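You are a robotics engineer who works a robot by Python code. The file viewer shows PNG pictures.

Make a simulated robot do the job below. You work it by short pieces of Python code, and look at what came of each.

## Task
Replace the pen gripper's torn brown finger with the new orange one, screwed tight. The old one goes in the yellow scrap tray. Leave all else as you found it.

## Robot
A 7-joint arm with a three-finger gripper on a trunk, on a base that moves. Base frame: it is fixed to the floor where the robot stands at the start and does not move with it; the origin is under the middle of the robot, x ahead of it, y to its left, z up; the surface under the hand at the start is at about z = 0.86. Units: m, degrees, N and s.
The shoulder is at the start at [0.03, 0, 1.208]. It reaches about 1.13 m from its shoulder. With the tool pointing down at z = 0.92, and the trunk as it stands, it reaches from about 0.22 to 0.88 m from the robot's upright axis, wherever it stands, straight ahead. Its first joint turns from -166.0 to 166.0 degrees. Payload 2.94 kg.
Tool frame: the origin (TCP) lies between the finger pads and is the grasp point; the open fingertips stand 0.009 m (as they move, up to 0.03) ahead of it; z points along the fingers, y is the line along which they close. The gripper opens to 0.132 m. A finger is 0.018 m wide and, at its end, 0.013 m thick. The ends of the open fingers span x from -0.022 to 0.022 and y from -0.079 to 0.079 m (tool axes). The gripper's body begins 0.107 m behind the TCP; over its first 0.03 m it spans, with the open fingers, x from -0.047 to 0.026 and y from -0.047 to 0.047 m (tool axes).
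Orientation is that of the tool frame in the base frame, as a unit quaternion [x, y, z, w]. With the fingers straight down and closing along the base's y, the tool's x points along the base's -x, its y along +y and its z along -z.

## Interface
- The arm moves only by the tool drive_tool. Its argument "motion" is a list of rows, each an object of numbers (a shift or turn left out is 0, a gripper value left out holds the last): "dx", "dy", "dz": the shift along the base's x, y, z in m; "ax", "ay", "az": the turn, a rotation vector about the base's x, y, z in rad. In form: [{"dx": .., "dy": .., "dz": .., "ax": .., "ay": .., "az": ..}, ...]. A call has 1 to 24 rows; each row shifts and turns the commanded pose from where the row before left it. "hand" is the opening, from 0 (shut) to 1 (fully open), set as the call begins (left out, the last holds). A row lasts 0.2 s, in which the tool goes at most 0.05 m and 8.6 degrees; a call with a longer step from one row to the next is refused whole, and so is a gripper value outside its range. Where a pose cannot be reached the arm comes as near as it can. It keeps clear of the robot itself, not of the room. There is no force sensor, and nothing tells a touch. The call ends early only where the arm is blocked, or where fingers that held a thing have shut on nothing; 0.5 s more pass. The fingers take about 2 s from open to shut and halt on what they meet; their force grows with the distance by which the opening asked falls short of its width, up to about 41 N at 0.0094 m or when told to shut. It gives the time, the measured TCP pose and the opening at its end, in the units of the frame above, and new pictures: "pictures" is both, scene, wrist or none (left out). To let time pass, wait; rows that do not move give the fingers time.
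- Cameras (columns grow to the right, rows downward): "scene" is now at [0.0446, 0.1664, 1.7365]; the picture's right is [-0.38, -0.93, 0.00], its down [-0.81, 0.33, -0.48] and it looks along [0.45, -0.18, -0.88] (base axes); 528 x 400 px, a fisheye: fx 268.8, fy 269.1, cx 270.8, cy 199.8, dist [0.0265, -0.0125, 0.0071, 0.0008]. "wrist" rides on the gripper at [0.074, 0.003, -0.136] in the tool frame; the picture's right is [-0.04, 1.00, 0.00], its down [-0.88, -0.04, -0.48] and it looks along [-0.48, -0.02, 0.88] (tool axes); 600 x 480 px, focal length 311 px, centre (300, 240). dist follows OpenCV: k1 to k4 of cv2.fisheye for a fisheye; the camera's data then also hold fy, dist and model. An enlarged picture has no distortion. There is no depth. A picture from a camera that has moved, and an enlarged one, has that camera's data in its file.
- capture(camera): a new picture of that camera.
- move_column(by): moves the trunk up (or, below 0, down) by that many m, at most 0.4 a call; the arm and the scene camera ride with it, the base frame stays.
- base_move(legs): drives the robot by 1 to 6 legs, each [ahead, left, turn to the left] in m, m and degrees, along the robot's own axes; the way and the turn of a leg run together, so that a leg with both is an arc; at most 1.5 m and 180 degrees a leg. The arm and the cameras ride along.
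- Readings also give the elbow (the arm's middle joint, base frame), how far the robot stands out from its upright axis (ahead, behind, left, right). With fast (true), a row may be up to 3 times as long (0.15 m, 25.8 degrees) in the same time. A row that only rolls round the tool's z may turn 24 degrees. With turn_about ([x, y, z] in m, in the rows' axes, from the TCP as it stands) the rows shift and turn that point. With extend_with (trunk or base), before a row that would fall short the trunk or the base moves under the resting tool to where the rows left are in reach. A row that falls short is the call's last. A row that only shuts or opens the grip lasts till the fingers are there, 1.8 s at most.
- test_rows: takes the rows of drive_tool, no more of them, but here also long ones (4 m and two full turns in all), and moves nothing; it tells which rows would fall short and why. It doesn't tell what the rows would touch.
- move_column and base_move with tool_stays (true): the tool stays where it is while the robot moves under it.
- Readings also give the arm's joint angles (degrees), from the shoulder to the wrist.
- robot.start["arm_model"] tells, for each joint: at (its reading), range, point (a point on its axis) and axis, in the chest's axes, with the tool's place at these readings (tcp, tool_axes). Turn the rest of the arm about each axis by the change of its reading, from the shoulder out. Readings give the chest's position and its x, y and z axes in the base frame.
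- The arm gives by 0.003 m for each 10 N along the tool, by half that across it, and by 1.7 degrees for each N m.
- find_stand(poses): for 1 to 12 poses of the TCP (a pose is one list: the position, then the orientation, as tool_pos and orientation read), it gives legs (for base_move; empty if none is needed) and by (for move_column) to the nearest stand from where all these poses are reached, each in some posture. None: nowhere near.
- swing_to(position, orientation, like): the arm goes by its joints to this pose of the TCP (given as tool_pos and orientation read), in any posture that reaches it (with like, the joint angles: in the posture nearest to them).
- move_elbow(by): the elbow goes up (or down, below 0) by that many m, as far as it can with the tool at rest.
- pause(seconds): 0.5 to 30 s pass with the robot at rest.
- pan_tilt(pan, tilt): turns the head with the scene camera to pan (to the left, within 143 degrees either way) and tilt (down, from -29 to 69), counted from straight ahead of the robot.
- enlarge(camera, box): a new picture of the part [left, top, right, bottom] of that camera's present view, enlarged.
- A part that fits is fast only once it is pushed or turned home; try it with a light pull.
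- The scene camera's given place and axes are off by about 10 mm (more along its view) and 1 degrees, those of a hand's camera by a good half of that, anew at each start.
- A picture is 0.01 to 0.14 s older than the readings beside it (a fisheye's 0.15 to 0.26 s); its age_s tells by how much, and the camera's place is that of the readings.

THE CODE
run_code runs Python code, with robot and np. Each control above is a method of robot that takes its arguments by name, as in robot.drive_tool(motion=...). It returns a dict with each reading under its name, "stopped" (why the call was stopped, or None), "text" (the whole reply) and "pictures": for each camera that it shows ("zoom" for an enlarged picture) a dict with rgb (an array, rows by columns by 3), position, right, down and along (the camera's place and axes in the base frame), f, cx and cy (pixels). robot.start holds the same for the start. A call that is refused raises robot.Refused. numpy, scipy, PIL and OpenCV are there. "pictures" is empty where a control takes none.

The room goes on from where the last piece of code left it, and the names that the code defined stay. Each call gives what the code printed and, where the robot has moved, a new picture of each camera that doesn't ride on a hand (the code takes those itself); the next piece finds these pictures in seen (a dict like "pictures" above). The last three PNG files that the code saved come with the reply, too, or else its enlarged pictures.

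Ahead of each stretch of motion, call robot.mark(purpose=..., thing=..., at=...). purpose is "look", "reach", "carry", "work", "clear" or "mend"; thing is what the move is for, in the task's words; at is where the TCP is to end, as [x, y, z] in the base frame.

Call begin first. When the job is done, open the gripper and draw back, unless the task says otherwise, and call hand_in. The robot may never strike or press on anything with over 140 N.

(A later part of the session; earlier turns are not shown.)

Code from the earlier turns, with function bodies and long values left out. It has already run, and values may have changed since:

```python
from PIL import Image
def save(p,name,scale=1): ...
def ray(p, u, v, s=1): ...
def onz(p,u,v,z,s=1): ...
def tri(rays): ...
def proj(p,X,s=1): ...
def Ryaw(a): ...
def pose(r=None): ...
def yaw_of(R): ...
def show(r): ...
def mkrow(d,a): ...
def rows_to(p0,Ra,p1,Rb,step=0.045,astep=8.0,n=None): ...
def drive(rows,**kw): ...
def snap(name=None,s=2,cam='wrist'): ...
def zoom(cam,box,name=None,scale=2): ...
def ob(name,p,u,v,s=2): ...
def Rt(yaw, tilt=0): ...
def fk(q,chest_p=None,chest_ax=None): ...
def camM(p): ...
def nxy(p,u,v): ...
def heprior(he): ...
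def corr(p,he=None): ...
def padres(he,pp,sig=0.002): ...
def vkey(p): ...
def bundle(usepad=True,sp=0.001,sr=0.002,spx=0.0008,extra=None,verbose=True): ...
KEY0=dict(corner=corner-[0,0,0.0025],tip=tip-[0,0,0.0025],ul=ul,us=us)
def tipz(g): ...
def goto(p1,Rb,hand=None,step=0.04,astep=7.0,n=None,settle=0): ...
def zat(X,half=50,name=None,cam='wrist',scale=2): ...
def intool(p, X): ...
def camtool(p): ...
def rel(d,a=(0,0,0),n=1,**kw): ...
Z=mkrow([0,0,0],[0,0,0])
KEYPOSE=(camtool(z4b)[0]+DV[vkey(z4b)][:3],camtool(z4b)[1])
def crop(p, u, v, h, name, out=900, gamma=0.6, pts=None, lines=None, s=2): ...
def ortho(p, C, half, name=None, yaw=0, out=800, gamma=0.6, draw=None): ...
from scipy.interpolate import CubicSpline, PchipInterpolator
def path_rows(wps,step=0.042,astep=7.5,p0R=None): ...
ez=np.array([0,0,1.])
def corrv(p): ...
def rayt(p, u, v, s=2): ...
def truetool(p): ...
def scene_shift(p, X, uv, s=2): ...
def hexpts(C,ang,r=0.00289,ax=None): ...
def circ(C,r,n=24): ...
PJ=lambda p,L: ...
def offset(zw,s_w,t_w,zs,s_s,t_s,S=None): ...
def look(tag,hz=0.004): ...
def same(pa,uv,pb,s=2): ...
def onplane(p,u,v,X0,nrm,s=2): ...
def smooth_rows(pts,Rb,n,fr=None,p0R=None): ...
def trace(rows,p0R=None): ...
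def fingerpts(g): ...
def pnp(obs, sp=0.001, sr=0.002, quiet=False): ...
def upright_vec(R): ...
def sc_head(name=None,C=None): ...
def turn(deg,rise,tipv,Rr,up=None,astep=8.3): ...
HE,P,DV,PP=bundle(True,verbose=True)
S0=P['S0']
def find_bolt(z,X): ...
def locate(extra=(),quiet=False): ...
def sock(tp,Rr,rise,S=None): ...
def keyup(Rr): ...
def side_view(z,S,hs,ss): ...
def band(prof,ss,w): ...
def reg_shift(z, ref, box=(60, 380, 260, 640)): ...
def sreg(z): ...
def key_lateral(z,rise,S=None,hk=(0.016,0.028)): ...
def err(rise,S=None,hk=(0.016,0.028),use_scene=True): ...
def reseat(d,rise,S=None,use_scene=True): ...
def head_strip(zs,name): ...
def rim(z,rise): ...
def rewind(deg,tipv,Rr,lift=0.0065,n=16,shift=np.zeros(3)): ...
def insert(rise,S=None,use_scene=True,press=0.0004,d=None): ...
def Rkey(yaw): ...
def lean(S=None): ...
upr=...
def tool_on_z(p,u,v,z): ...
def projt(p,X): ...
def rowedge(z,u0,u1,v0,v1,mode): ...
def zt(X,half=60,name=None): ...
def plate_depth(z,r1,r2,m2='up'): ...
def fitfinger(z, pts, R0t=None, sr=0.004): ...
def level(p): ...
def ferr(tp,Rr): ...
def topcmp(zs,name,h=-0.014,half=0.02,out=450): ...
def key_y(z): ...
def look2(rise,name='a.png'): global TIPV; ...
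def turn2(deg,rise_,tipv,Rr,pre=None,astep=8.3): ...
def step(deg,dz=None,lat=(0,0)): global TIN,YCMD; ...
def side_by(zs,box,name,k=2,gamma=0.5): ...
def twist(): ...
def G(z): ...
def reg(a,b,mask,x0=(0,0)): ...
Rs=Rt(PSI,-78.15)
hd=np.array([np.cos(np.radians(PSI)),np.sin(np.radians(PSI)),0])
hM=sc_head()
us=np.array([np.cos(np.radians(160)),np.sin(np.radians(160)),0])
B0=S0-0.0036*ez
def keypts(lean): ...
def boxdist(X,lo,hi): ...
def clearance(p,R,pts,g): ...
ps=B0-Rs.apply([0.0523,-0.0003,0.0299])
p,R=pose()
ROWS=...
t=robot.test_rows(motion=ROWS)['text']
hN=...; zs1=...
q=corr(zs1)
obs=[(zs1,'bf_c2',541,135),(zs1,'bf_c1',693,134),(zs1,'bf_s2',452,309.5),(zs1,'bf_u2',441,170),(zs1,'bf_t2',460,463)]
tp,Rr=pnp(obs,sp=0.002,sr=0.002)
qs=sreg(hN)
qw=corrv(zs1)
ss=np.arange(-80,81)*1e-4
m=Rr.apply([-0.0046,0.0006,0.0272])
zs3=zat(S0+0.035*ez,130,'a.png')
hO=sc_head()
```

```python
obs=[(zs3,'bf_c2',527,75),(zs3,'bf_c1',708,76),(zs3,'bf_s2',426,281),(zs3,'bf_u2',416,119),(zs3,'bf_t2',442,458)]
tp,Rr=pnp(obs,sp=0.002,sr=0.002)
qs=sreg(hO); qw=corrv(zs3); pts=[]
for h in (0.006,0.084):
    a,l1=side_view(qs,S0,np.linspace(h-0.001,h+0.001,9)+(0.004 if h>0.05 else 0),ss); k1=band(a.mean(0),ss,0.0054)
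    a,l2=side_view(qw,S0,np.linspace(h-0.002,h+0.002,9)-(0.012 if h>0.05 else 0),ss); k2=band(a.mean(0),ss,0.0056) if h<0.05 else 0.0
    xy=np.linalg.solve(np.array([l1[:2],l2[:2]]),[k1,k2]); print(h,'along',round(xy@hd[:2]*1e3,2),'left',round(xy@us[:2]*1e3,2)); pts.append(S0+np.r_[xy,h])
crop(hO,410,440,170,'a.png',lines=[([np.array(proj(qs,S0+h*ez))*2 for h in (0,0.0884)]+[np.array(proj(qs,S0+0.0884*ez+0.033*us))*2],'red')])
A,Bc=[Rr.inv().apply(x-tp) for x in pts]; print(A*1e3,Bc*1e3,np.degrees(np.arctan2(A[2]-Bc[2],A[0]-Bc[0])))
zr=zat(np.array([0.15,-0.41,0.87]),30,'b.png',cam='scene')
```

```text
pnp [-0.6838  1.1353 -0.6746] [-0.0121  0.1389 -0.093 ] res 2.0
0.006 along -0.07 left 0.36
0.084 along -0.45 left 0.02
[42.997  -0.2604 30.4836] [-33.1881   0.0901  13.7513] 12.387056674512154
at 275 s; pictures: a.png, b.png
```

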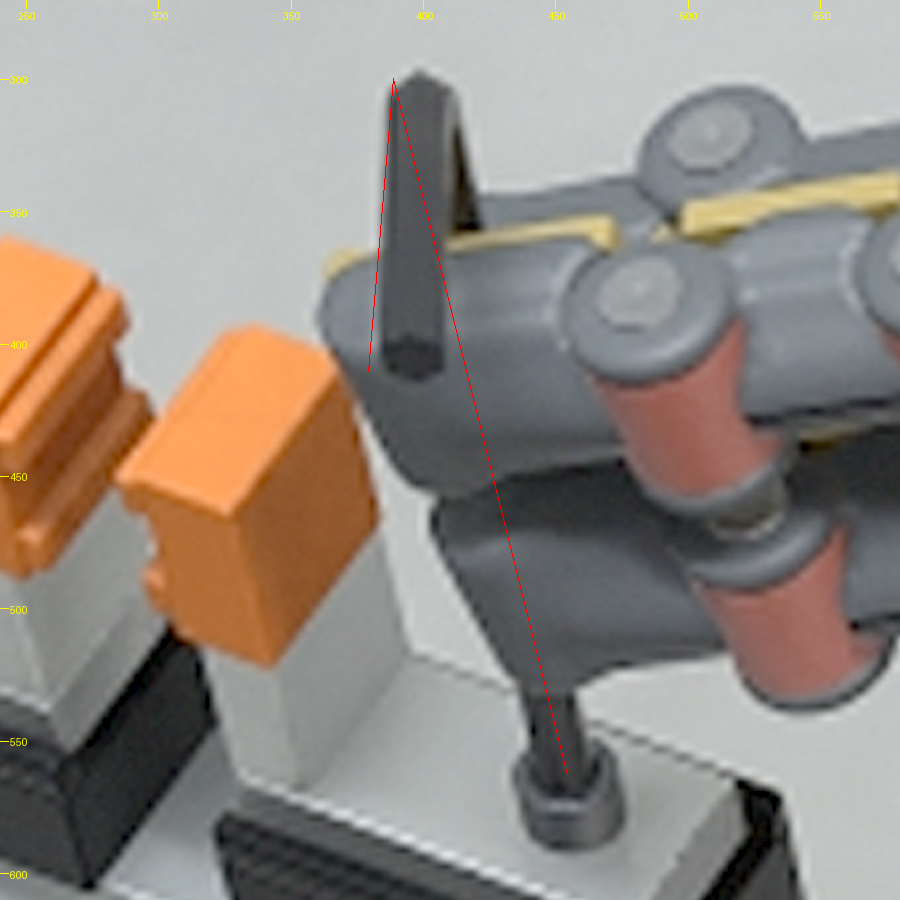

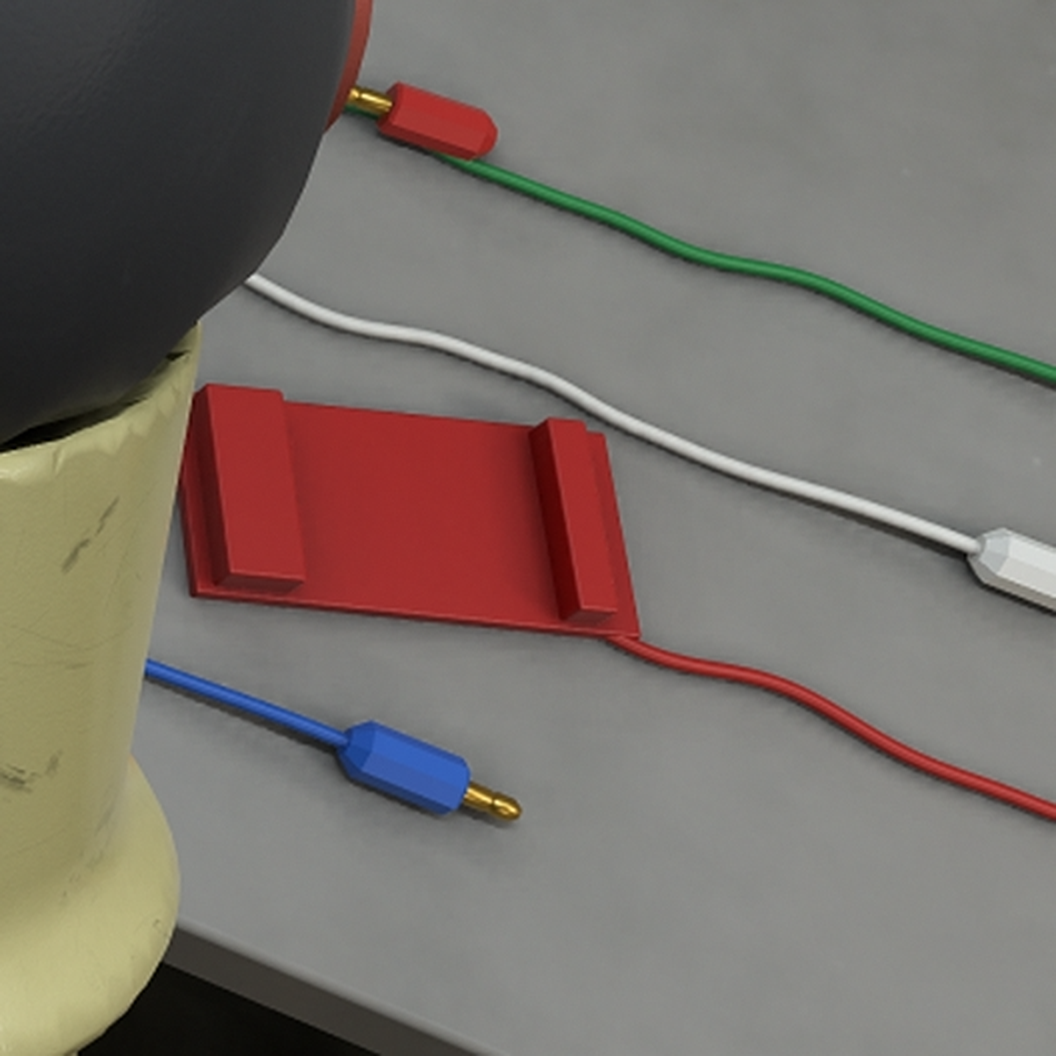

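```python
TIP2=np.array([0.0523,-0.0004,0.0326])
Rf=Rt(61.8,13.0); pf=np.array([0.1374,-0.4594,0.8778])-Rf.apply(TIP2); print(pf,KEYPOSE[0])
p,R=pose()
lift=[mkrow([0,0,h],[0,0,0]) for h in (0.003,0.006,0.012)]
p1=p+0.021*ez
ROWS=lift+smooth_rows([p1+0.025*ez-0.07*hd,[0.55,-0.15,1.10],[0.39,-0.29,1.08],[0.23,-0.39,1.02],pf+0.025*ez],Rf,21,fr=[0.08,0.36,0.66,0.92,1],p0R=(p1,R))
print([round(float(clearance(a,b,upr,0.006))*1e3,1) for a,b in trace(ROWS)[:8]])
print([round(float(min((a+b.apply(v))[2] for v in (TIP2,[0.11,0,-0.11],[0.11,0,-0.17]))),3) for a,b in trace(ROWS)])
t=robot.test_rows(motion=ROWS)['text']; print(t)
ok=max(np.linalg.norm([w['dx'],w['dy'],w['dz']]) for w in ROWS)<0.0499
print(ok)
```

```text
[ 0.1646 -0.4078  0.8978] [ 0.1634 -0.4092  0.8978]
max step 0.052997407824053065 7.0838745037636714
[11.2, 15.5, 25.1, 35.4, 49.9, 68.4, 89.3, 116.4]
[0.956, 0.962, 0.974, 0.982, 0.992, 1.003, 1.014, 1.027, 1.032, 1.036, 1.039, 1.04, 1.04, 1.037, 1.035, 1.031, 1.025, 1.016, 1.004, 0.99, 0.972, 0.952, 0.929, 0.903]
every row is in reach
False
at 275 s; pictures: scene
```

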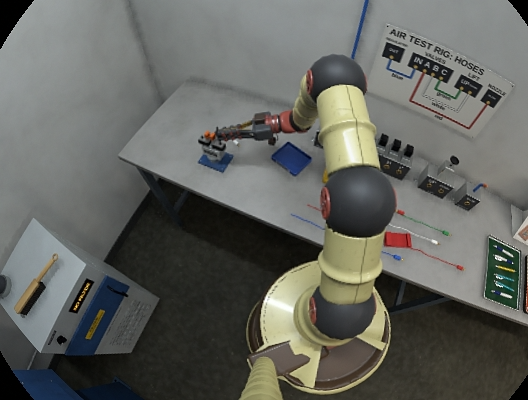

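```python
ROWS=lift+smooth_rows([p1+0.028*ez-0.085*hd,[0.545,-0.16,1.095],[0.385,-0.29,1.075],[0.225,-0.39,1.015],pf+0.025*ez],Rf,21,fr=[0.09,0.37,0.67,0.93,1],p0R=(p1,R))
mx=max(np.linalg.norm([w['dx'],w['dy'],w['dz']]) for w in ROWS); print(mx)
if mx>0.0499:
    # even out the longest steps along the same path
    tr=[(p1,R)]+trace(ROWS[3:],(p1,R)); X=np.array([a for a,b in tr]); st=np.linalg.norm(np.diff(X,axis=0),axis=1); s=np.r_[0,np.cumsum(st)]
    st2=np.minimum(st,0.045); st2*=st.sum()/st2.sum(); s2=np.r_[0,np.cumsum(st2)]
    A=np.array([(b*R.inv()).as_rotvec() for a,b in tr])
    X2=PchipInterpolator(s,X)(np.minimum(s2,s[-1])); A2=PchipInterpolator(s,A)(np.minimum(s2,s[-1]))
    ROWS=lift+[mkrow(X2[i+1]-X2[i],A2[i+1]-A2[i]) for i in range(21)]
    print(max(np.linalg.norm([w['dx'],w['dy'],w['dz']]) for w in ROWS),np.degrees(max(np.linalg.norm([w['ax'],w['ay'],w['az']]) for w in ROWS)))
t=robot.test_rows(motion=ROWS)['text']; print(t)
if 'every row' in t:
    robot.mark(purpose="carry", thing="hex key, back to its red rest", at=pf.round(4).tolist())
    r=drive(ROWS)
    zk=zat(np.array([0.15,-0.42,0.875]),150,'a.png')
    zks=zat(np.array([0.15,-0.41,0.89]),35,'b.png',cam='scene')
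```

```text
max step 0.05319002392631445 7.013083736721059
0.053190023926314445
0.04764473162430071 7.058134591902332
every row is in reach
t 280.6 pos [ 0.1646 -0.4072  0.9212] yaw 62.26 z [-0.102  -0.1962 -0.9752] gap 0.0061 q [65.5, 0.7, 46.6, 110.9, -36.8, 16.9, -92.9] stopped None
at 281 s; pictures: scene, a.png, b.png
```

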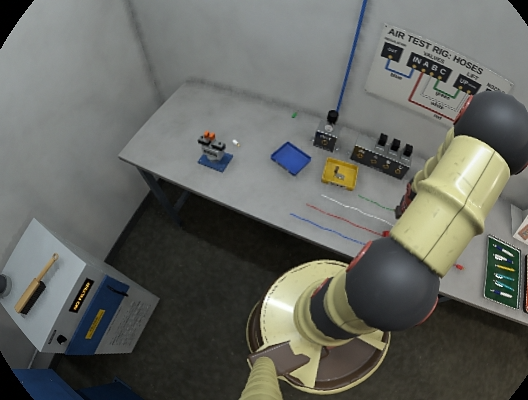

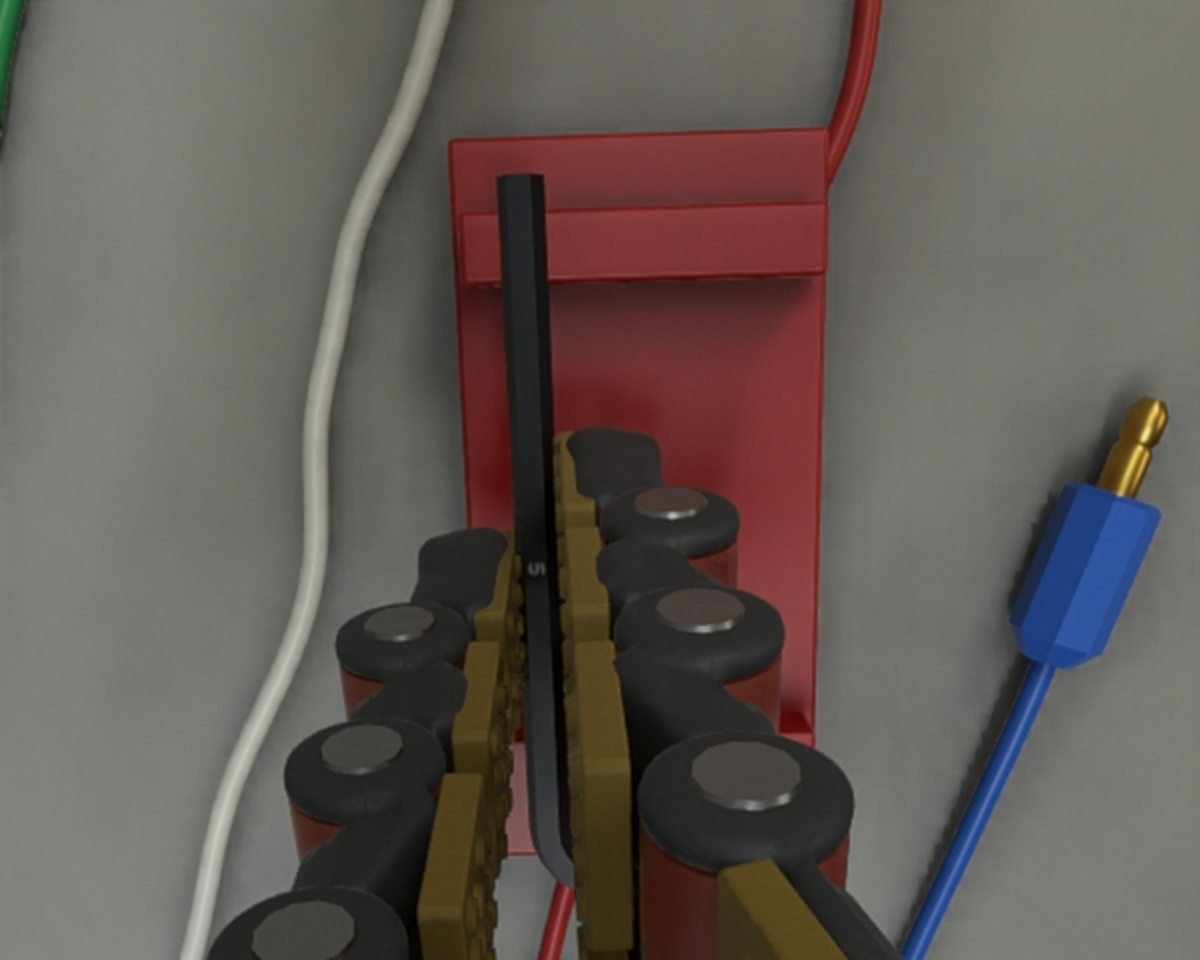

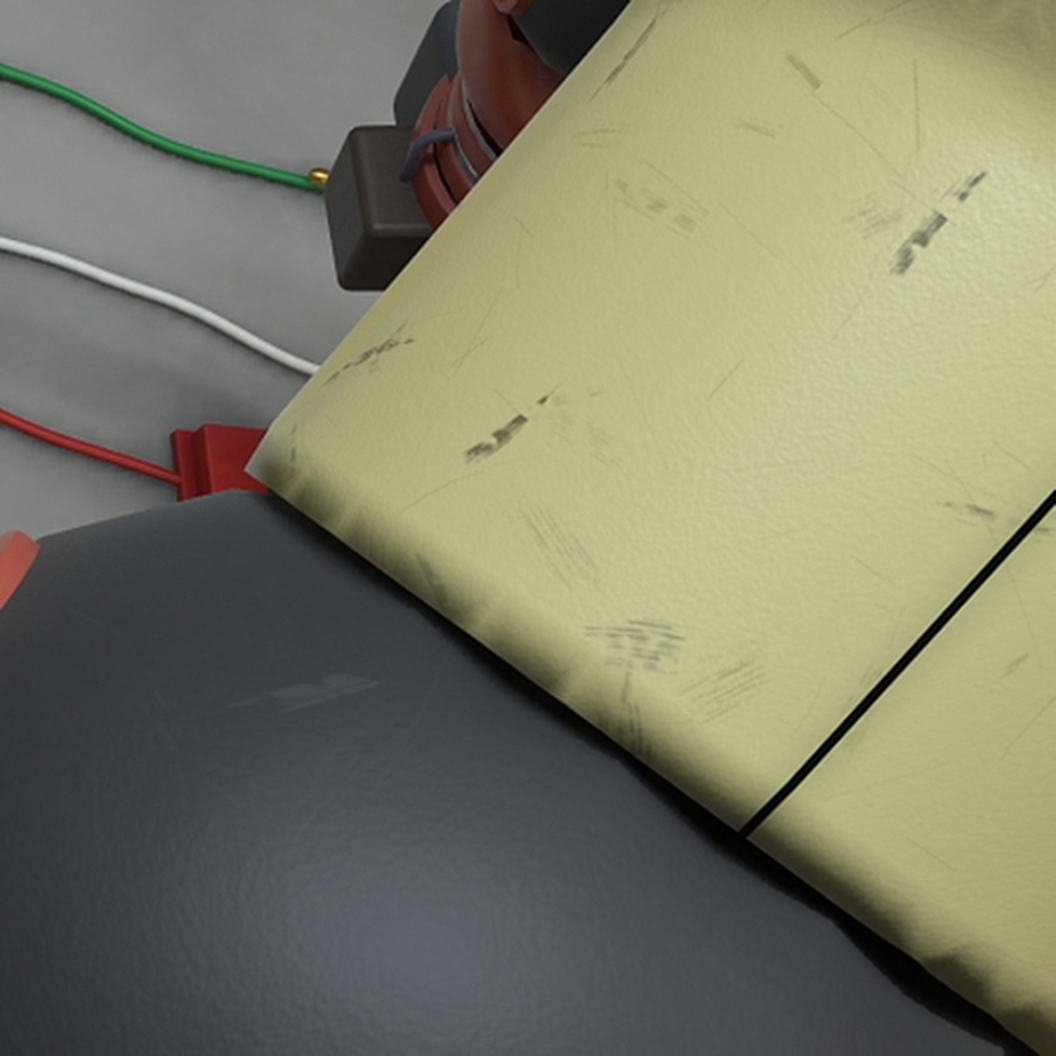

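```python
q=corr(zk)
for k in ['rB1','rB2','rb_c','rb_d','r_b','r_c']: print(k,np.round(np.array(proj(q,P[k]))*2,1))
tp,Rr=pnp([(zk,'rB1',465,283),(zk,'rB2',826,272),(zk,'rb_c',449,141),(zk,'rb_d',829,128)],sp=0.002,sr=0.002)
COR2=TIP2-0.092*np.array([np.cos(np.radians(13.6)),0,np.sin(np.radians(13.6))])
print('tip',tp+Rr.apply(TIP2),'corner',tp+Rr.apply(COR2),KEY0)
dd=0.5*(KEY0['tip']+KEY0['corner'])-(tp+Rr.apply(0.5*(TIP2+COR2))); print(dd)
m=0.5*(dd+np.array([0,0,-0.025])); print(m)
if np.hypot(*m[:2])<0.003 and -0.026<m[2]<-0.021:
    r=drive([mkrow(m*f,[0,0,0]) for f in (0.35,0.3,0.2,0.1,0.05)])
    zk2=zat(np.array([0.15,-0.42,0.875]),150,'a.png')
```

```text
rB1 [465.  281.6]
rB2 [824.8 270.8]
rb_c [451.3 140.7]
rb_d [828.2 129.7]
r_b [493.2 851.6]
r_c [488.4 739.8]
pnp [-0.1317 -0.143  -1.2181] [ 0.013  -0.0022 -0.0517] res 0.9
tip [ 0.1391 -0.4593  0.9003] corner [ 0.1819 -0.3779  0.9014] {'corner': array([ 0.1809, -0.3783,  0.8778]), 'tip': array([ 0.1374, -0.4594,  0.8778]), 'ul': array([-0.4727, -0.8812,  0.    ]), 'us': array([-0.8789,  0.477 ,  0.    ])}
[-0.0014 -0.0002 -0.023 ]
[-0.0007 -0.0001 -0.024 ]
t 281.8 pos [ 0.1628 -0.4063  0.8995] yaw 62.25 z [-0.1003 -0.1952 -0.9756] gap 0.0061 q [65.7, 1.3, 50.7, 108.2, -40.6, 15.3, -89.1] stopped None
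at 282 s; pictures: scene, a.png
```

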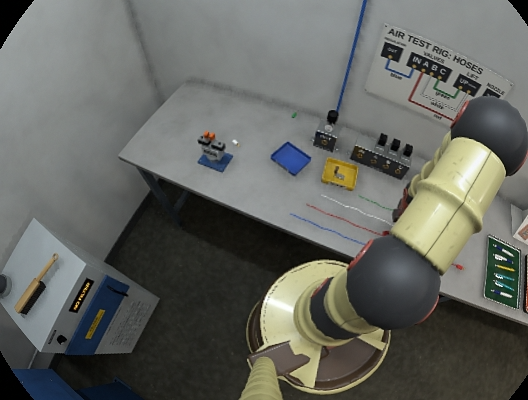

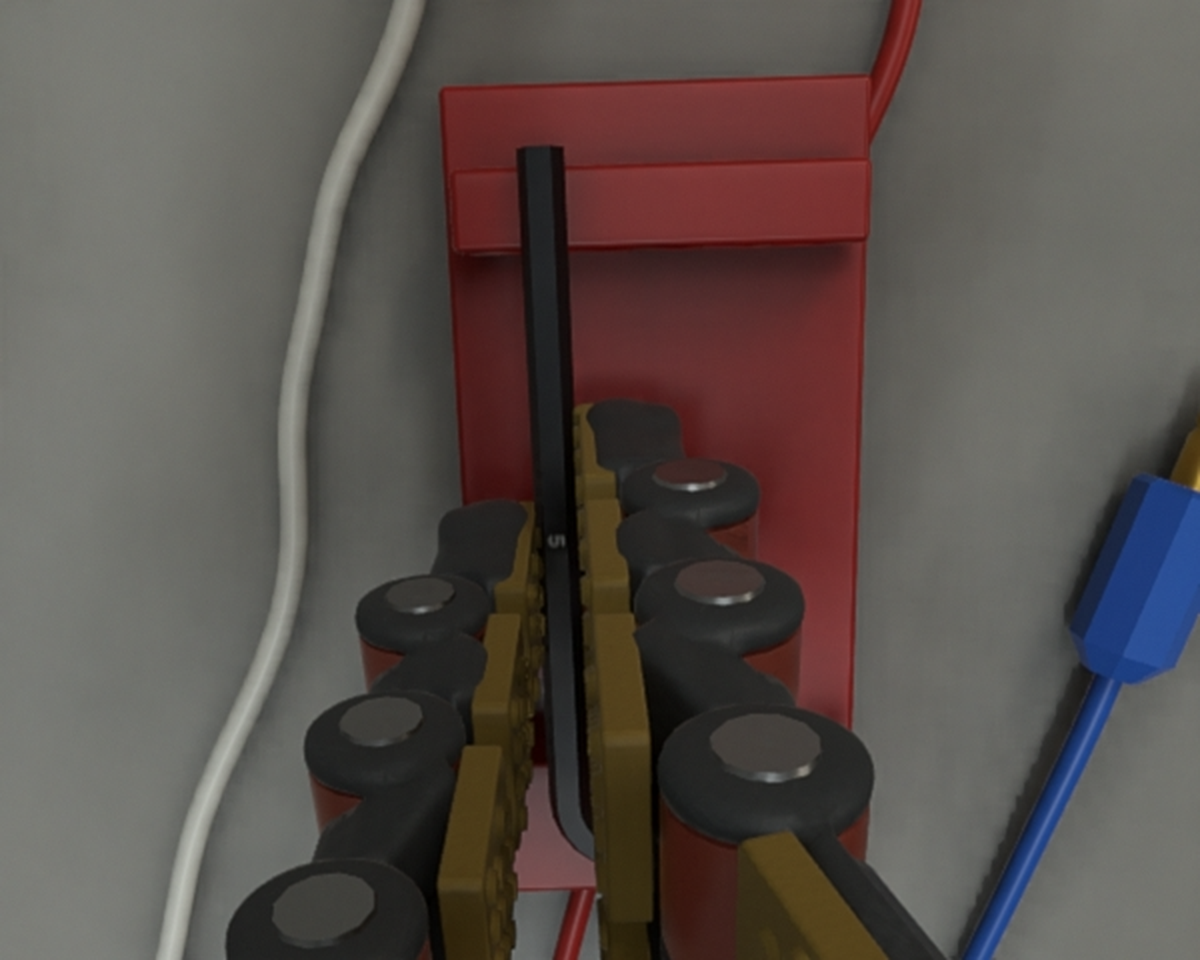

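```python
tp,Rr=pnp([(zk2,'rB1',455,250),(zk2,'rB2',867,238),(zk2,'rb_c',441,89),(zk2,'rb_d',871,75)],sp=0.002,sr=0.002)
tip,cor=tp+Rr.apply(TIP2),tp+Rr.apply(COR2); print('tip',tip,'corner',cor)
dz=float(np.clip(0.8772-0.5*(tip[2]+cor[2]),-0.0016,0)); print(dz)
r=drive([mkrow([0,-0.0005,dz],[0,0,0])])
robot.mark(purpose="clear", thing="hex key on its red rest", at=[0.19,-0.36,1.03])
r=drive([Z],hand=0.14)
zk3=zat(np.array([0.15,-0.42,0.875]),150,'a.png')
```

```text
pnp [ 0.8264 -0.1116 -0.4538] [ 0.0028 -0.0278 -0.0209] res 0.9
tip [ 0.1377 -0.4585  0.878 ] corner [ 0.1804 -0.377   0.8793]
-0.001460071236913274
t 282.0 pos [ 0.1628 -0.4063  0.8993] yaw 62.25 z [-0.1003 -0.1952 -0.9756] gap 0.0061 q [65.7, 1.4, 50.5, 108.2, -40.5, 15.3, -89.3] stopped None
t 282.9 pos [ 0.1638 -0.4071  0.8977] yaw 62.32 z [-0.1043 -0.2001 -0.9742] gap 0.0175 q [65.6, 0.9, 51.5, 107.7, -41.5, 15.4, -88.1] stopped None
at 283 s; pictures: scene, a.png
```

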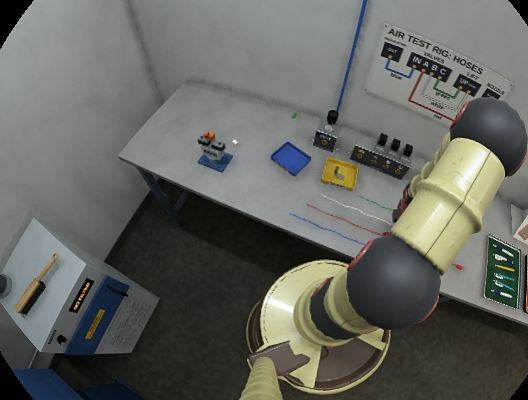

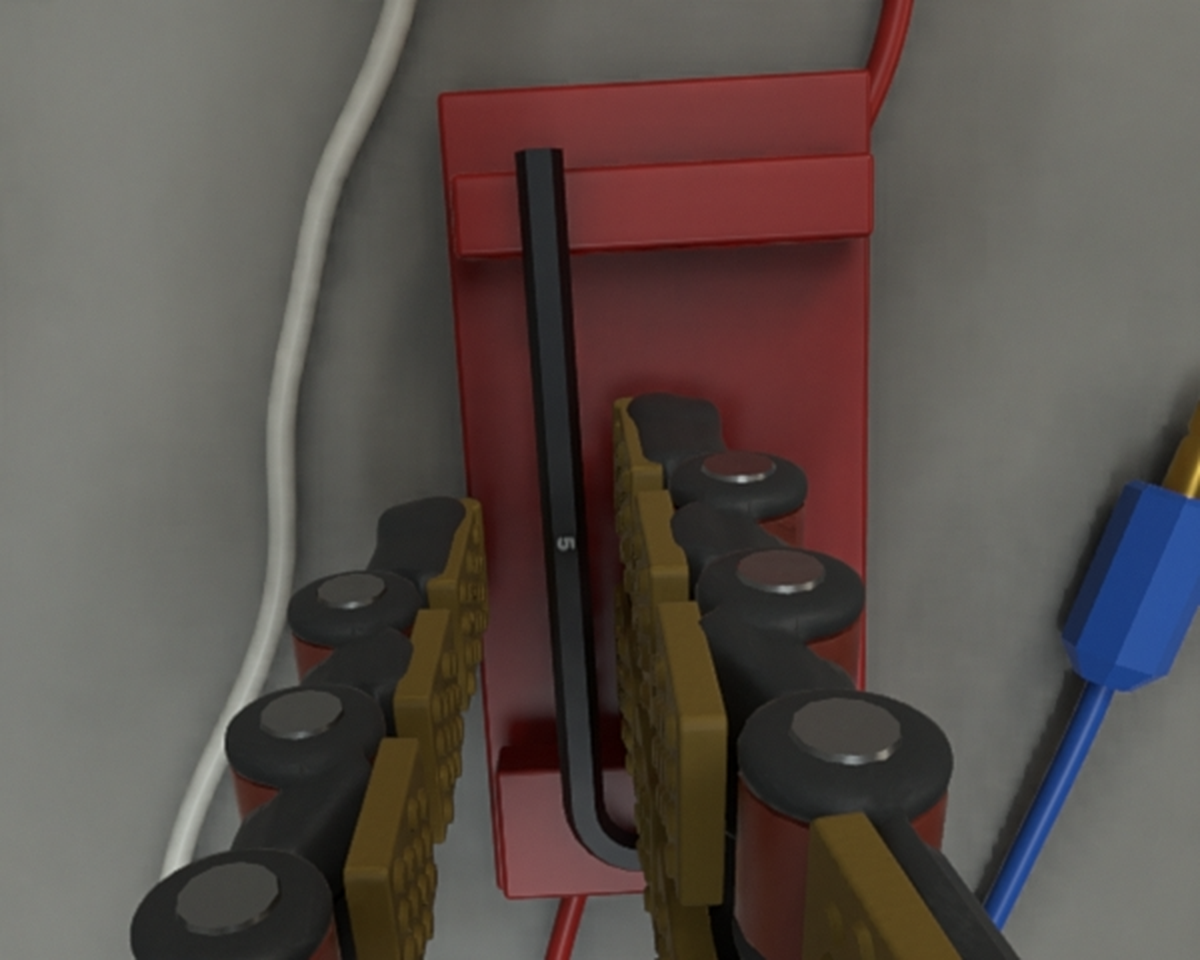

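```python
r=drive([mkrow([0,0,h],[0,0,0]) for h in (0.005,0.012,0.022)])
rows=[mkrow([0.008,0.012,0.03],[0,0,0])]*3+[mkrow([0.003,0.008,0.012],[0,0,0])]
t=robot.test_rows(motion=rows)['text']; print(t)
if 'every row' in t:
    r=drive(rows,hand=0.6)
zk4=zat(np.array([0.15,-0.41,0.875]),110,'a.png')
f1=sc_head(); f2=zat(np.array([0.474,-0.335,0.875]),28,None,cam='scene')
Image.fromarray(np.hstack([f1['rgb'],f2['rgb']])).save('b.png')
s_now=robot.capture(camera='scene')['pictures']['scene']['rgb']; s0=robot.start['pictures']['scene']['rgb']
Image.fromarray(np.vstack([s0,s_now])).resize((1056,1600),Image.LANCZOS).save('c.png')
```

```text
t 284.1 pos [ 0.1638 -0.406   0.9352] yaw 62.32 z [-0.1043 -0.2001 -0.9742] gap 0.018 q [65.5, 0.0, 44.3, 112.9, -35.3, 17.8, -94.5] stopped None
every row is in reach
t 285.4 pos [ 0.193  -0.363   1.0382] yaw 62.32 z [-0.1037 -0.1974 -0.9748] gap 0.0789 q [58.8, -8.9, 32.4, 121.8, -22.4, 29.7, -102.0] stopped None
at 285 s; pictures: scene, a.png, b.png, c.png
```

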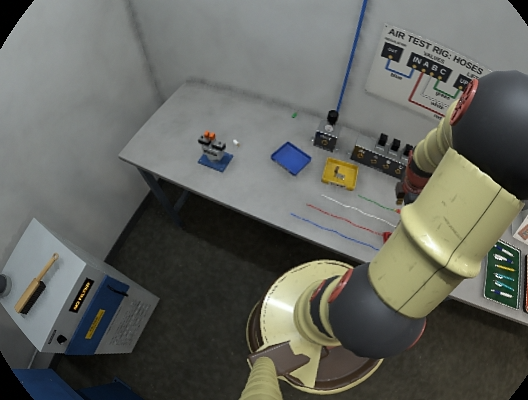

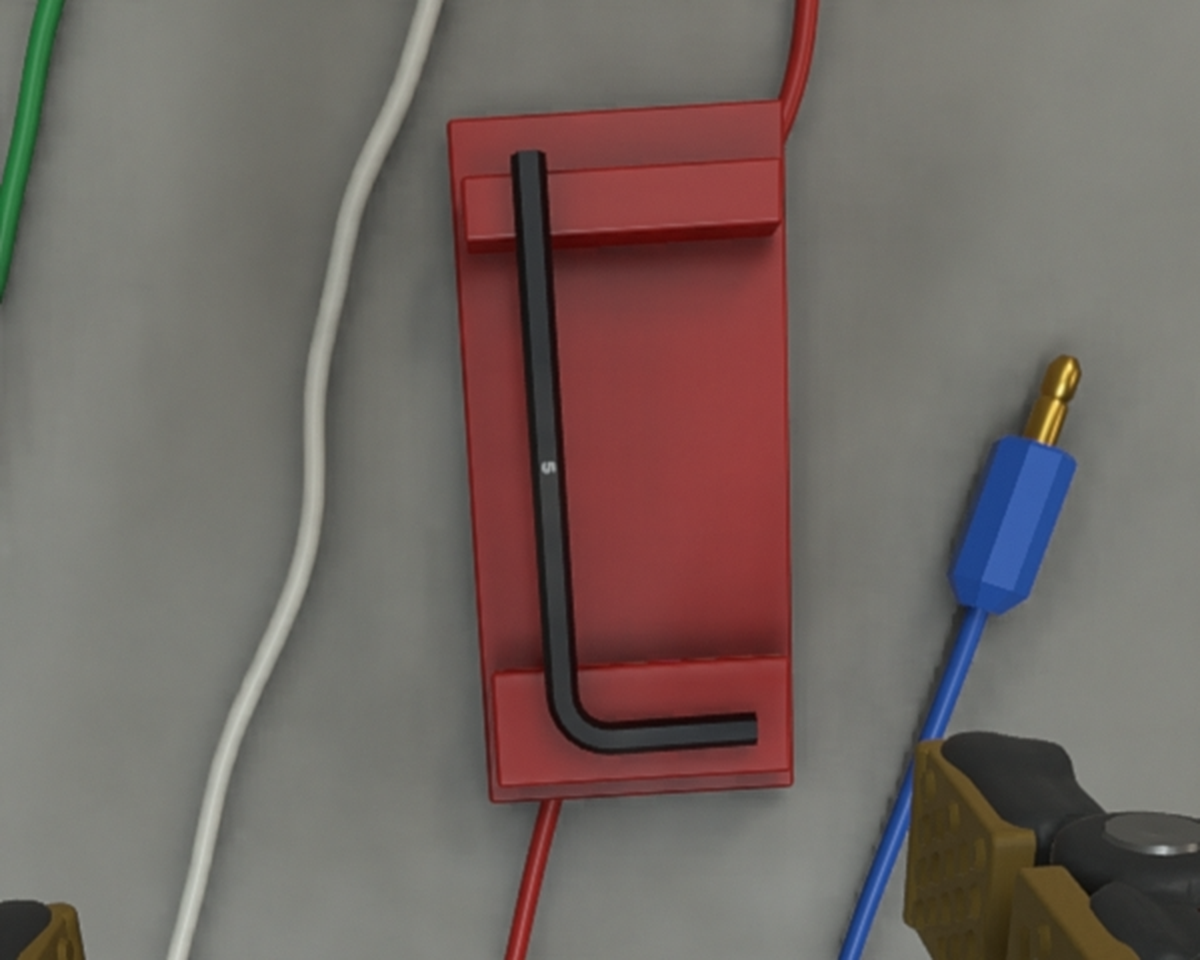

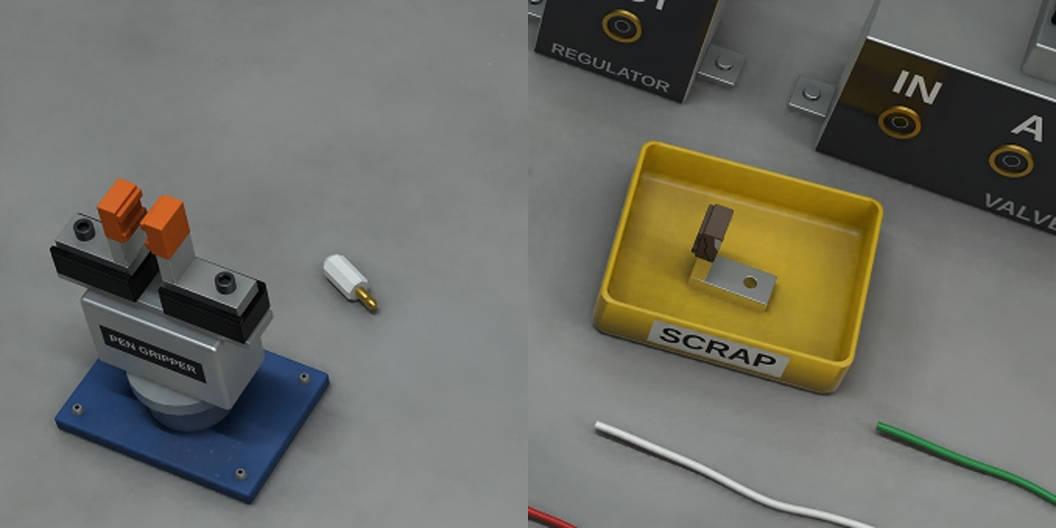

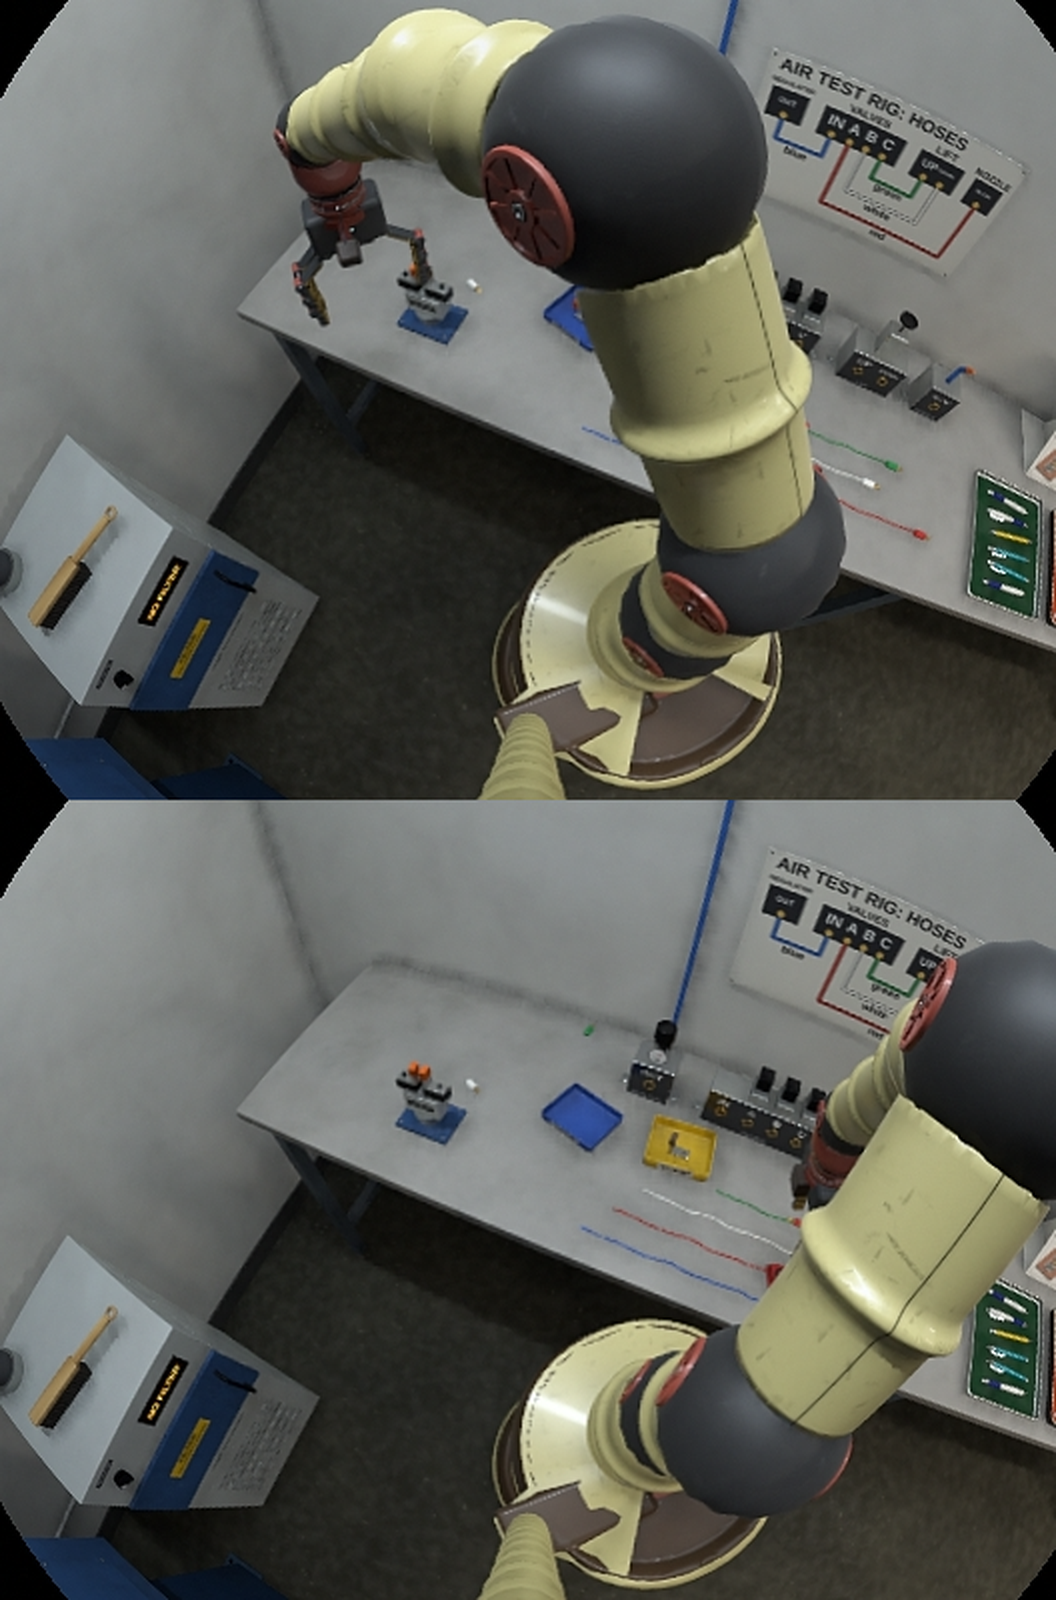

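Request:
hand_in()

```text
Handed in.
```

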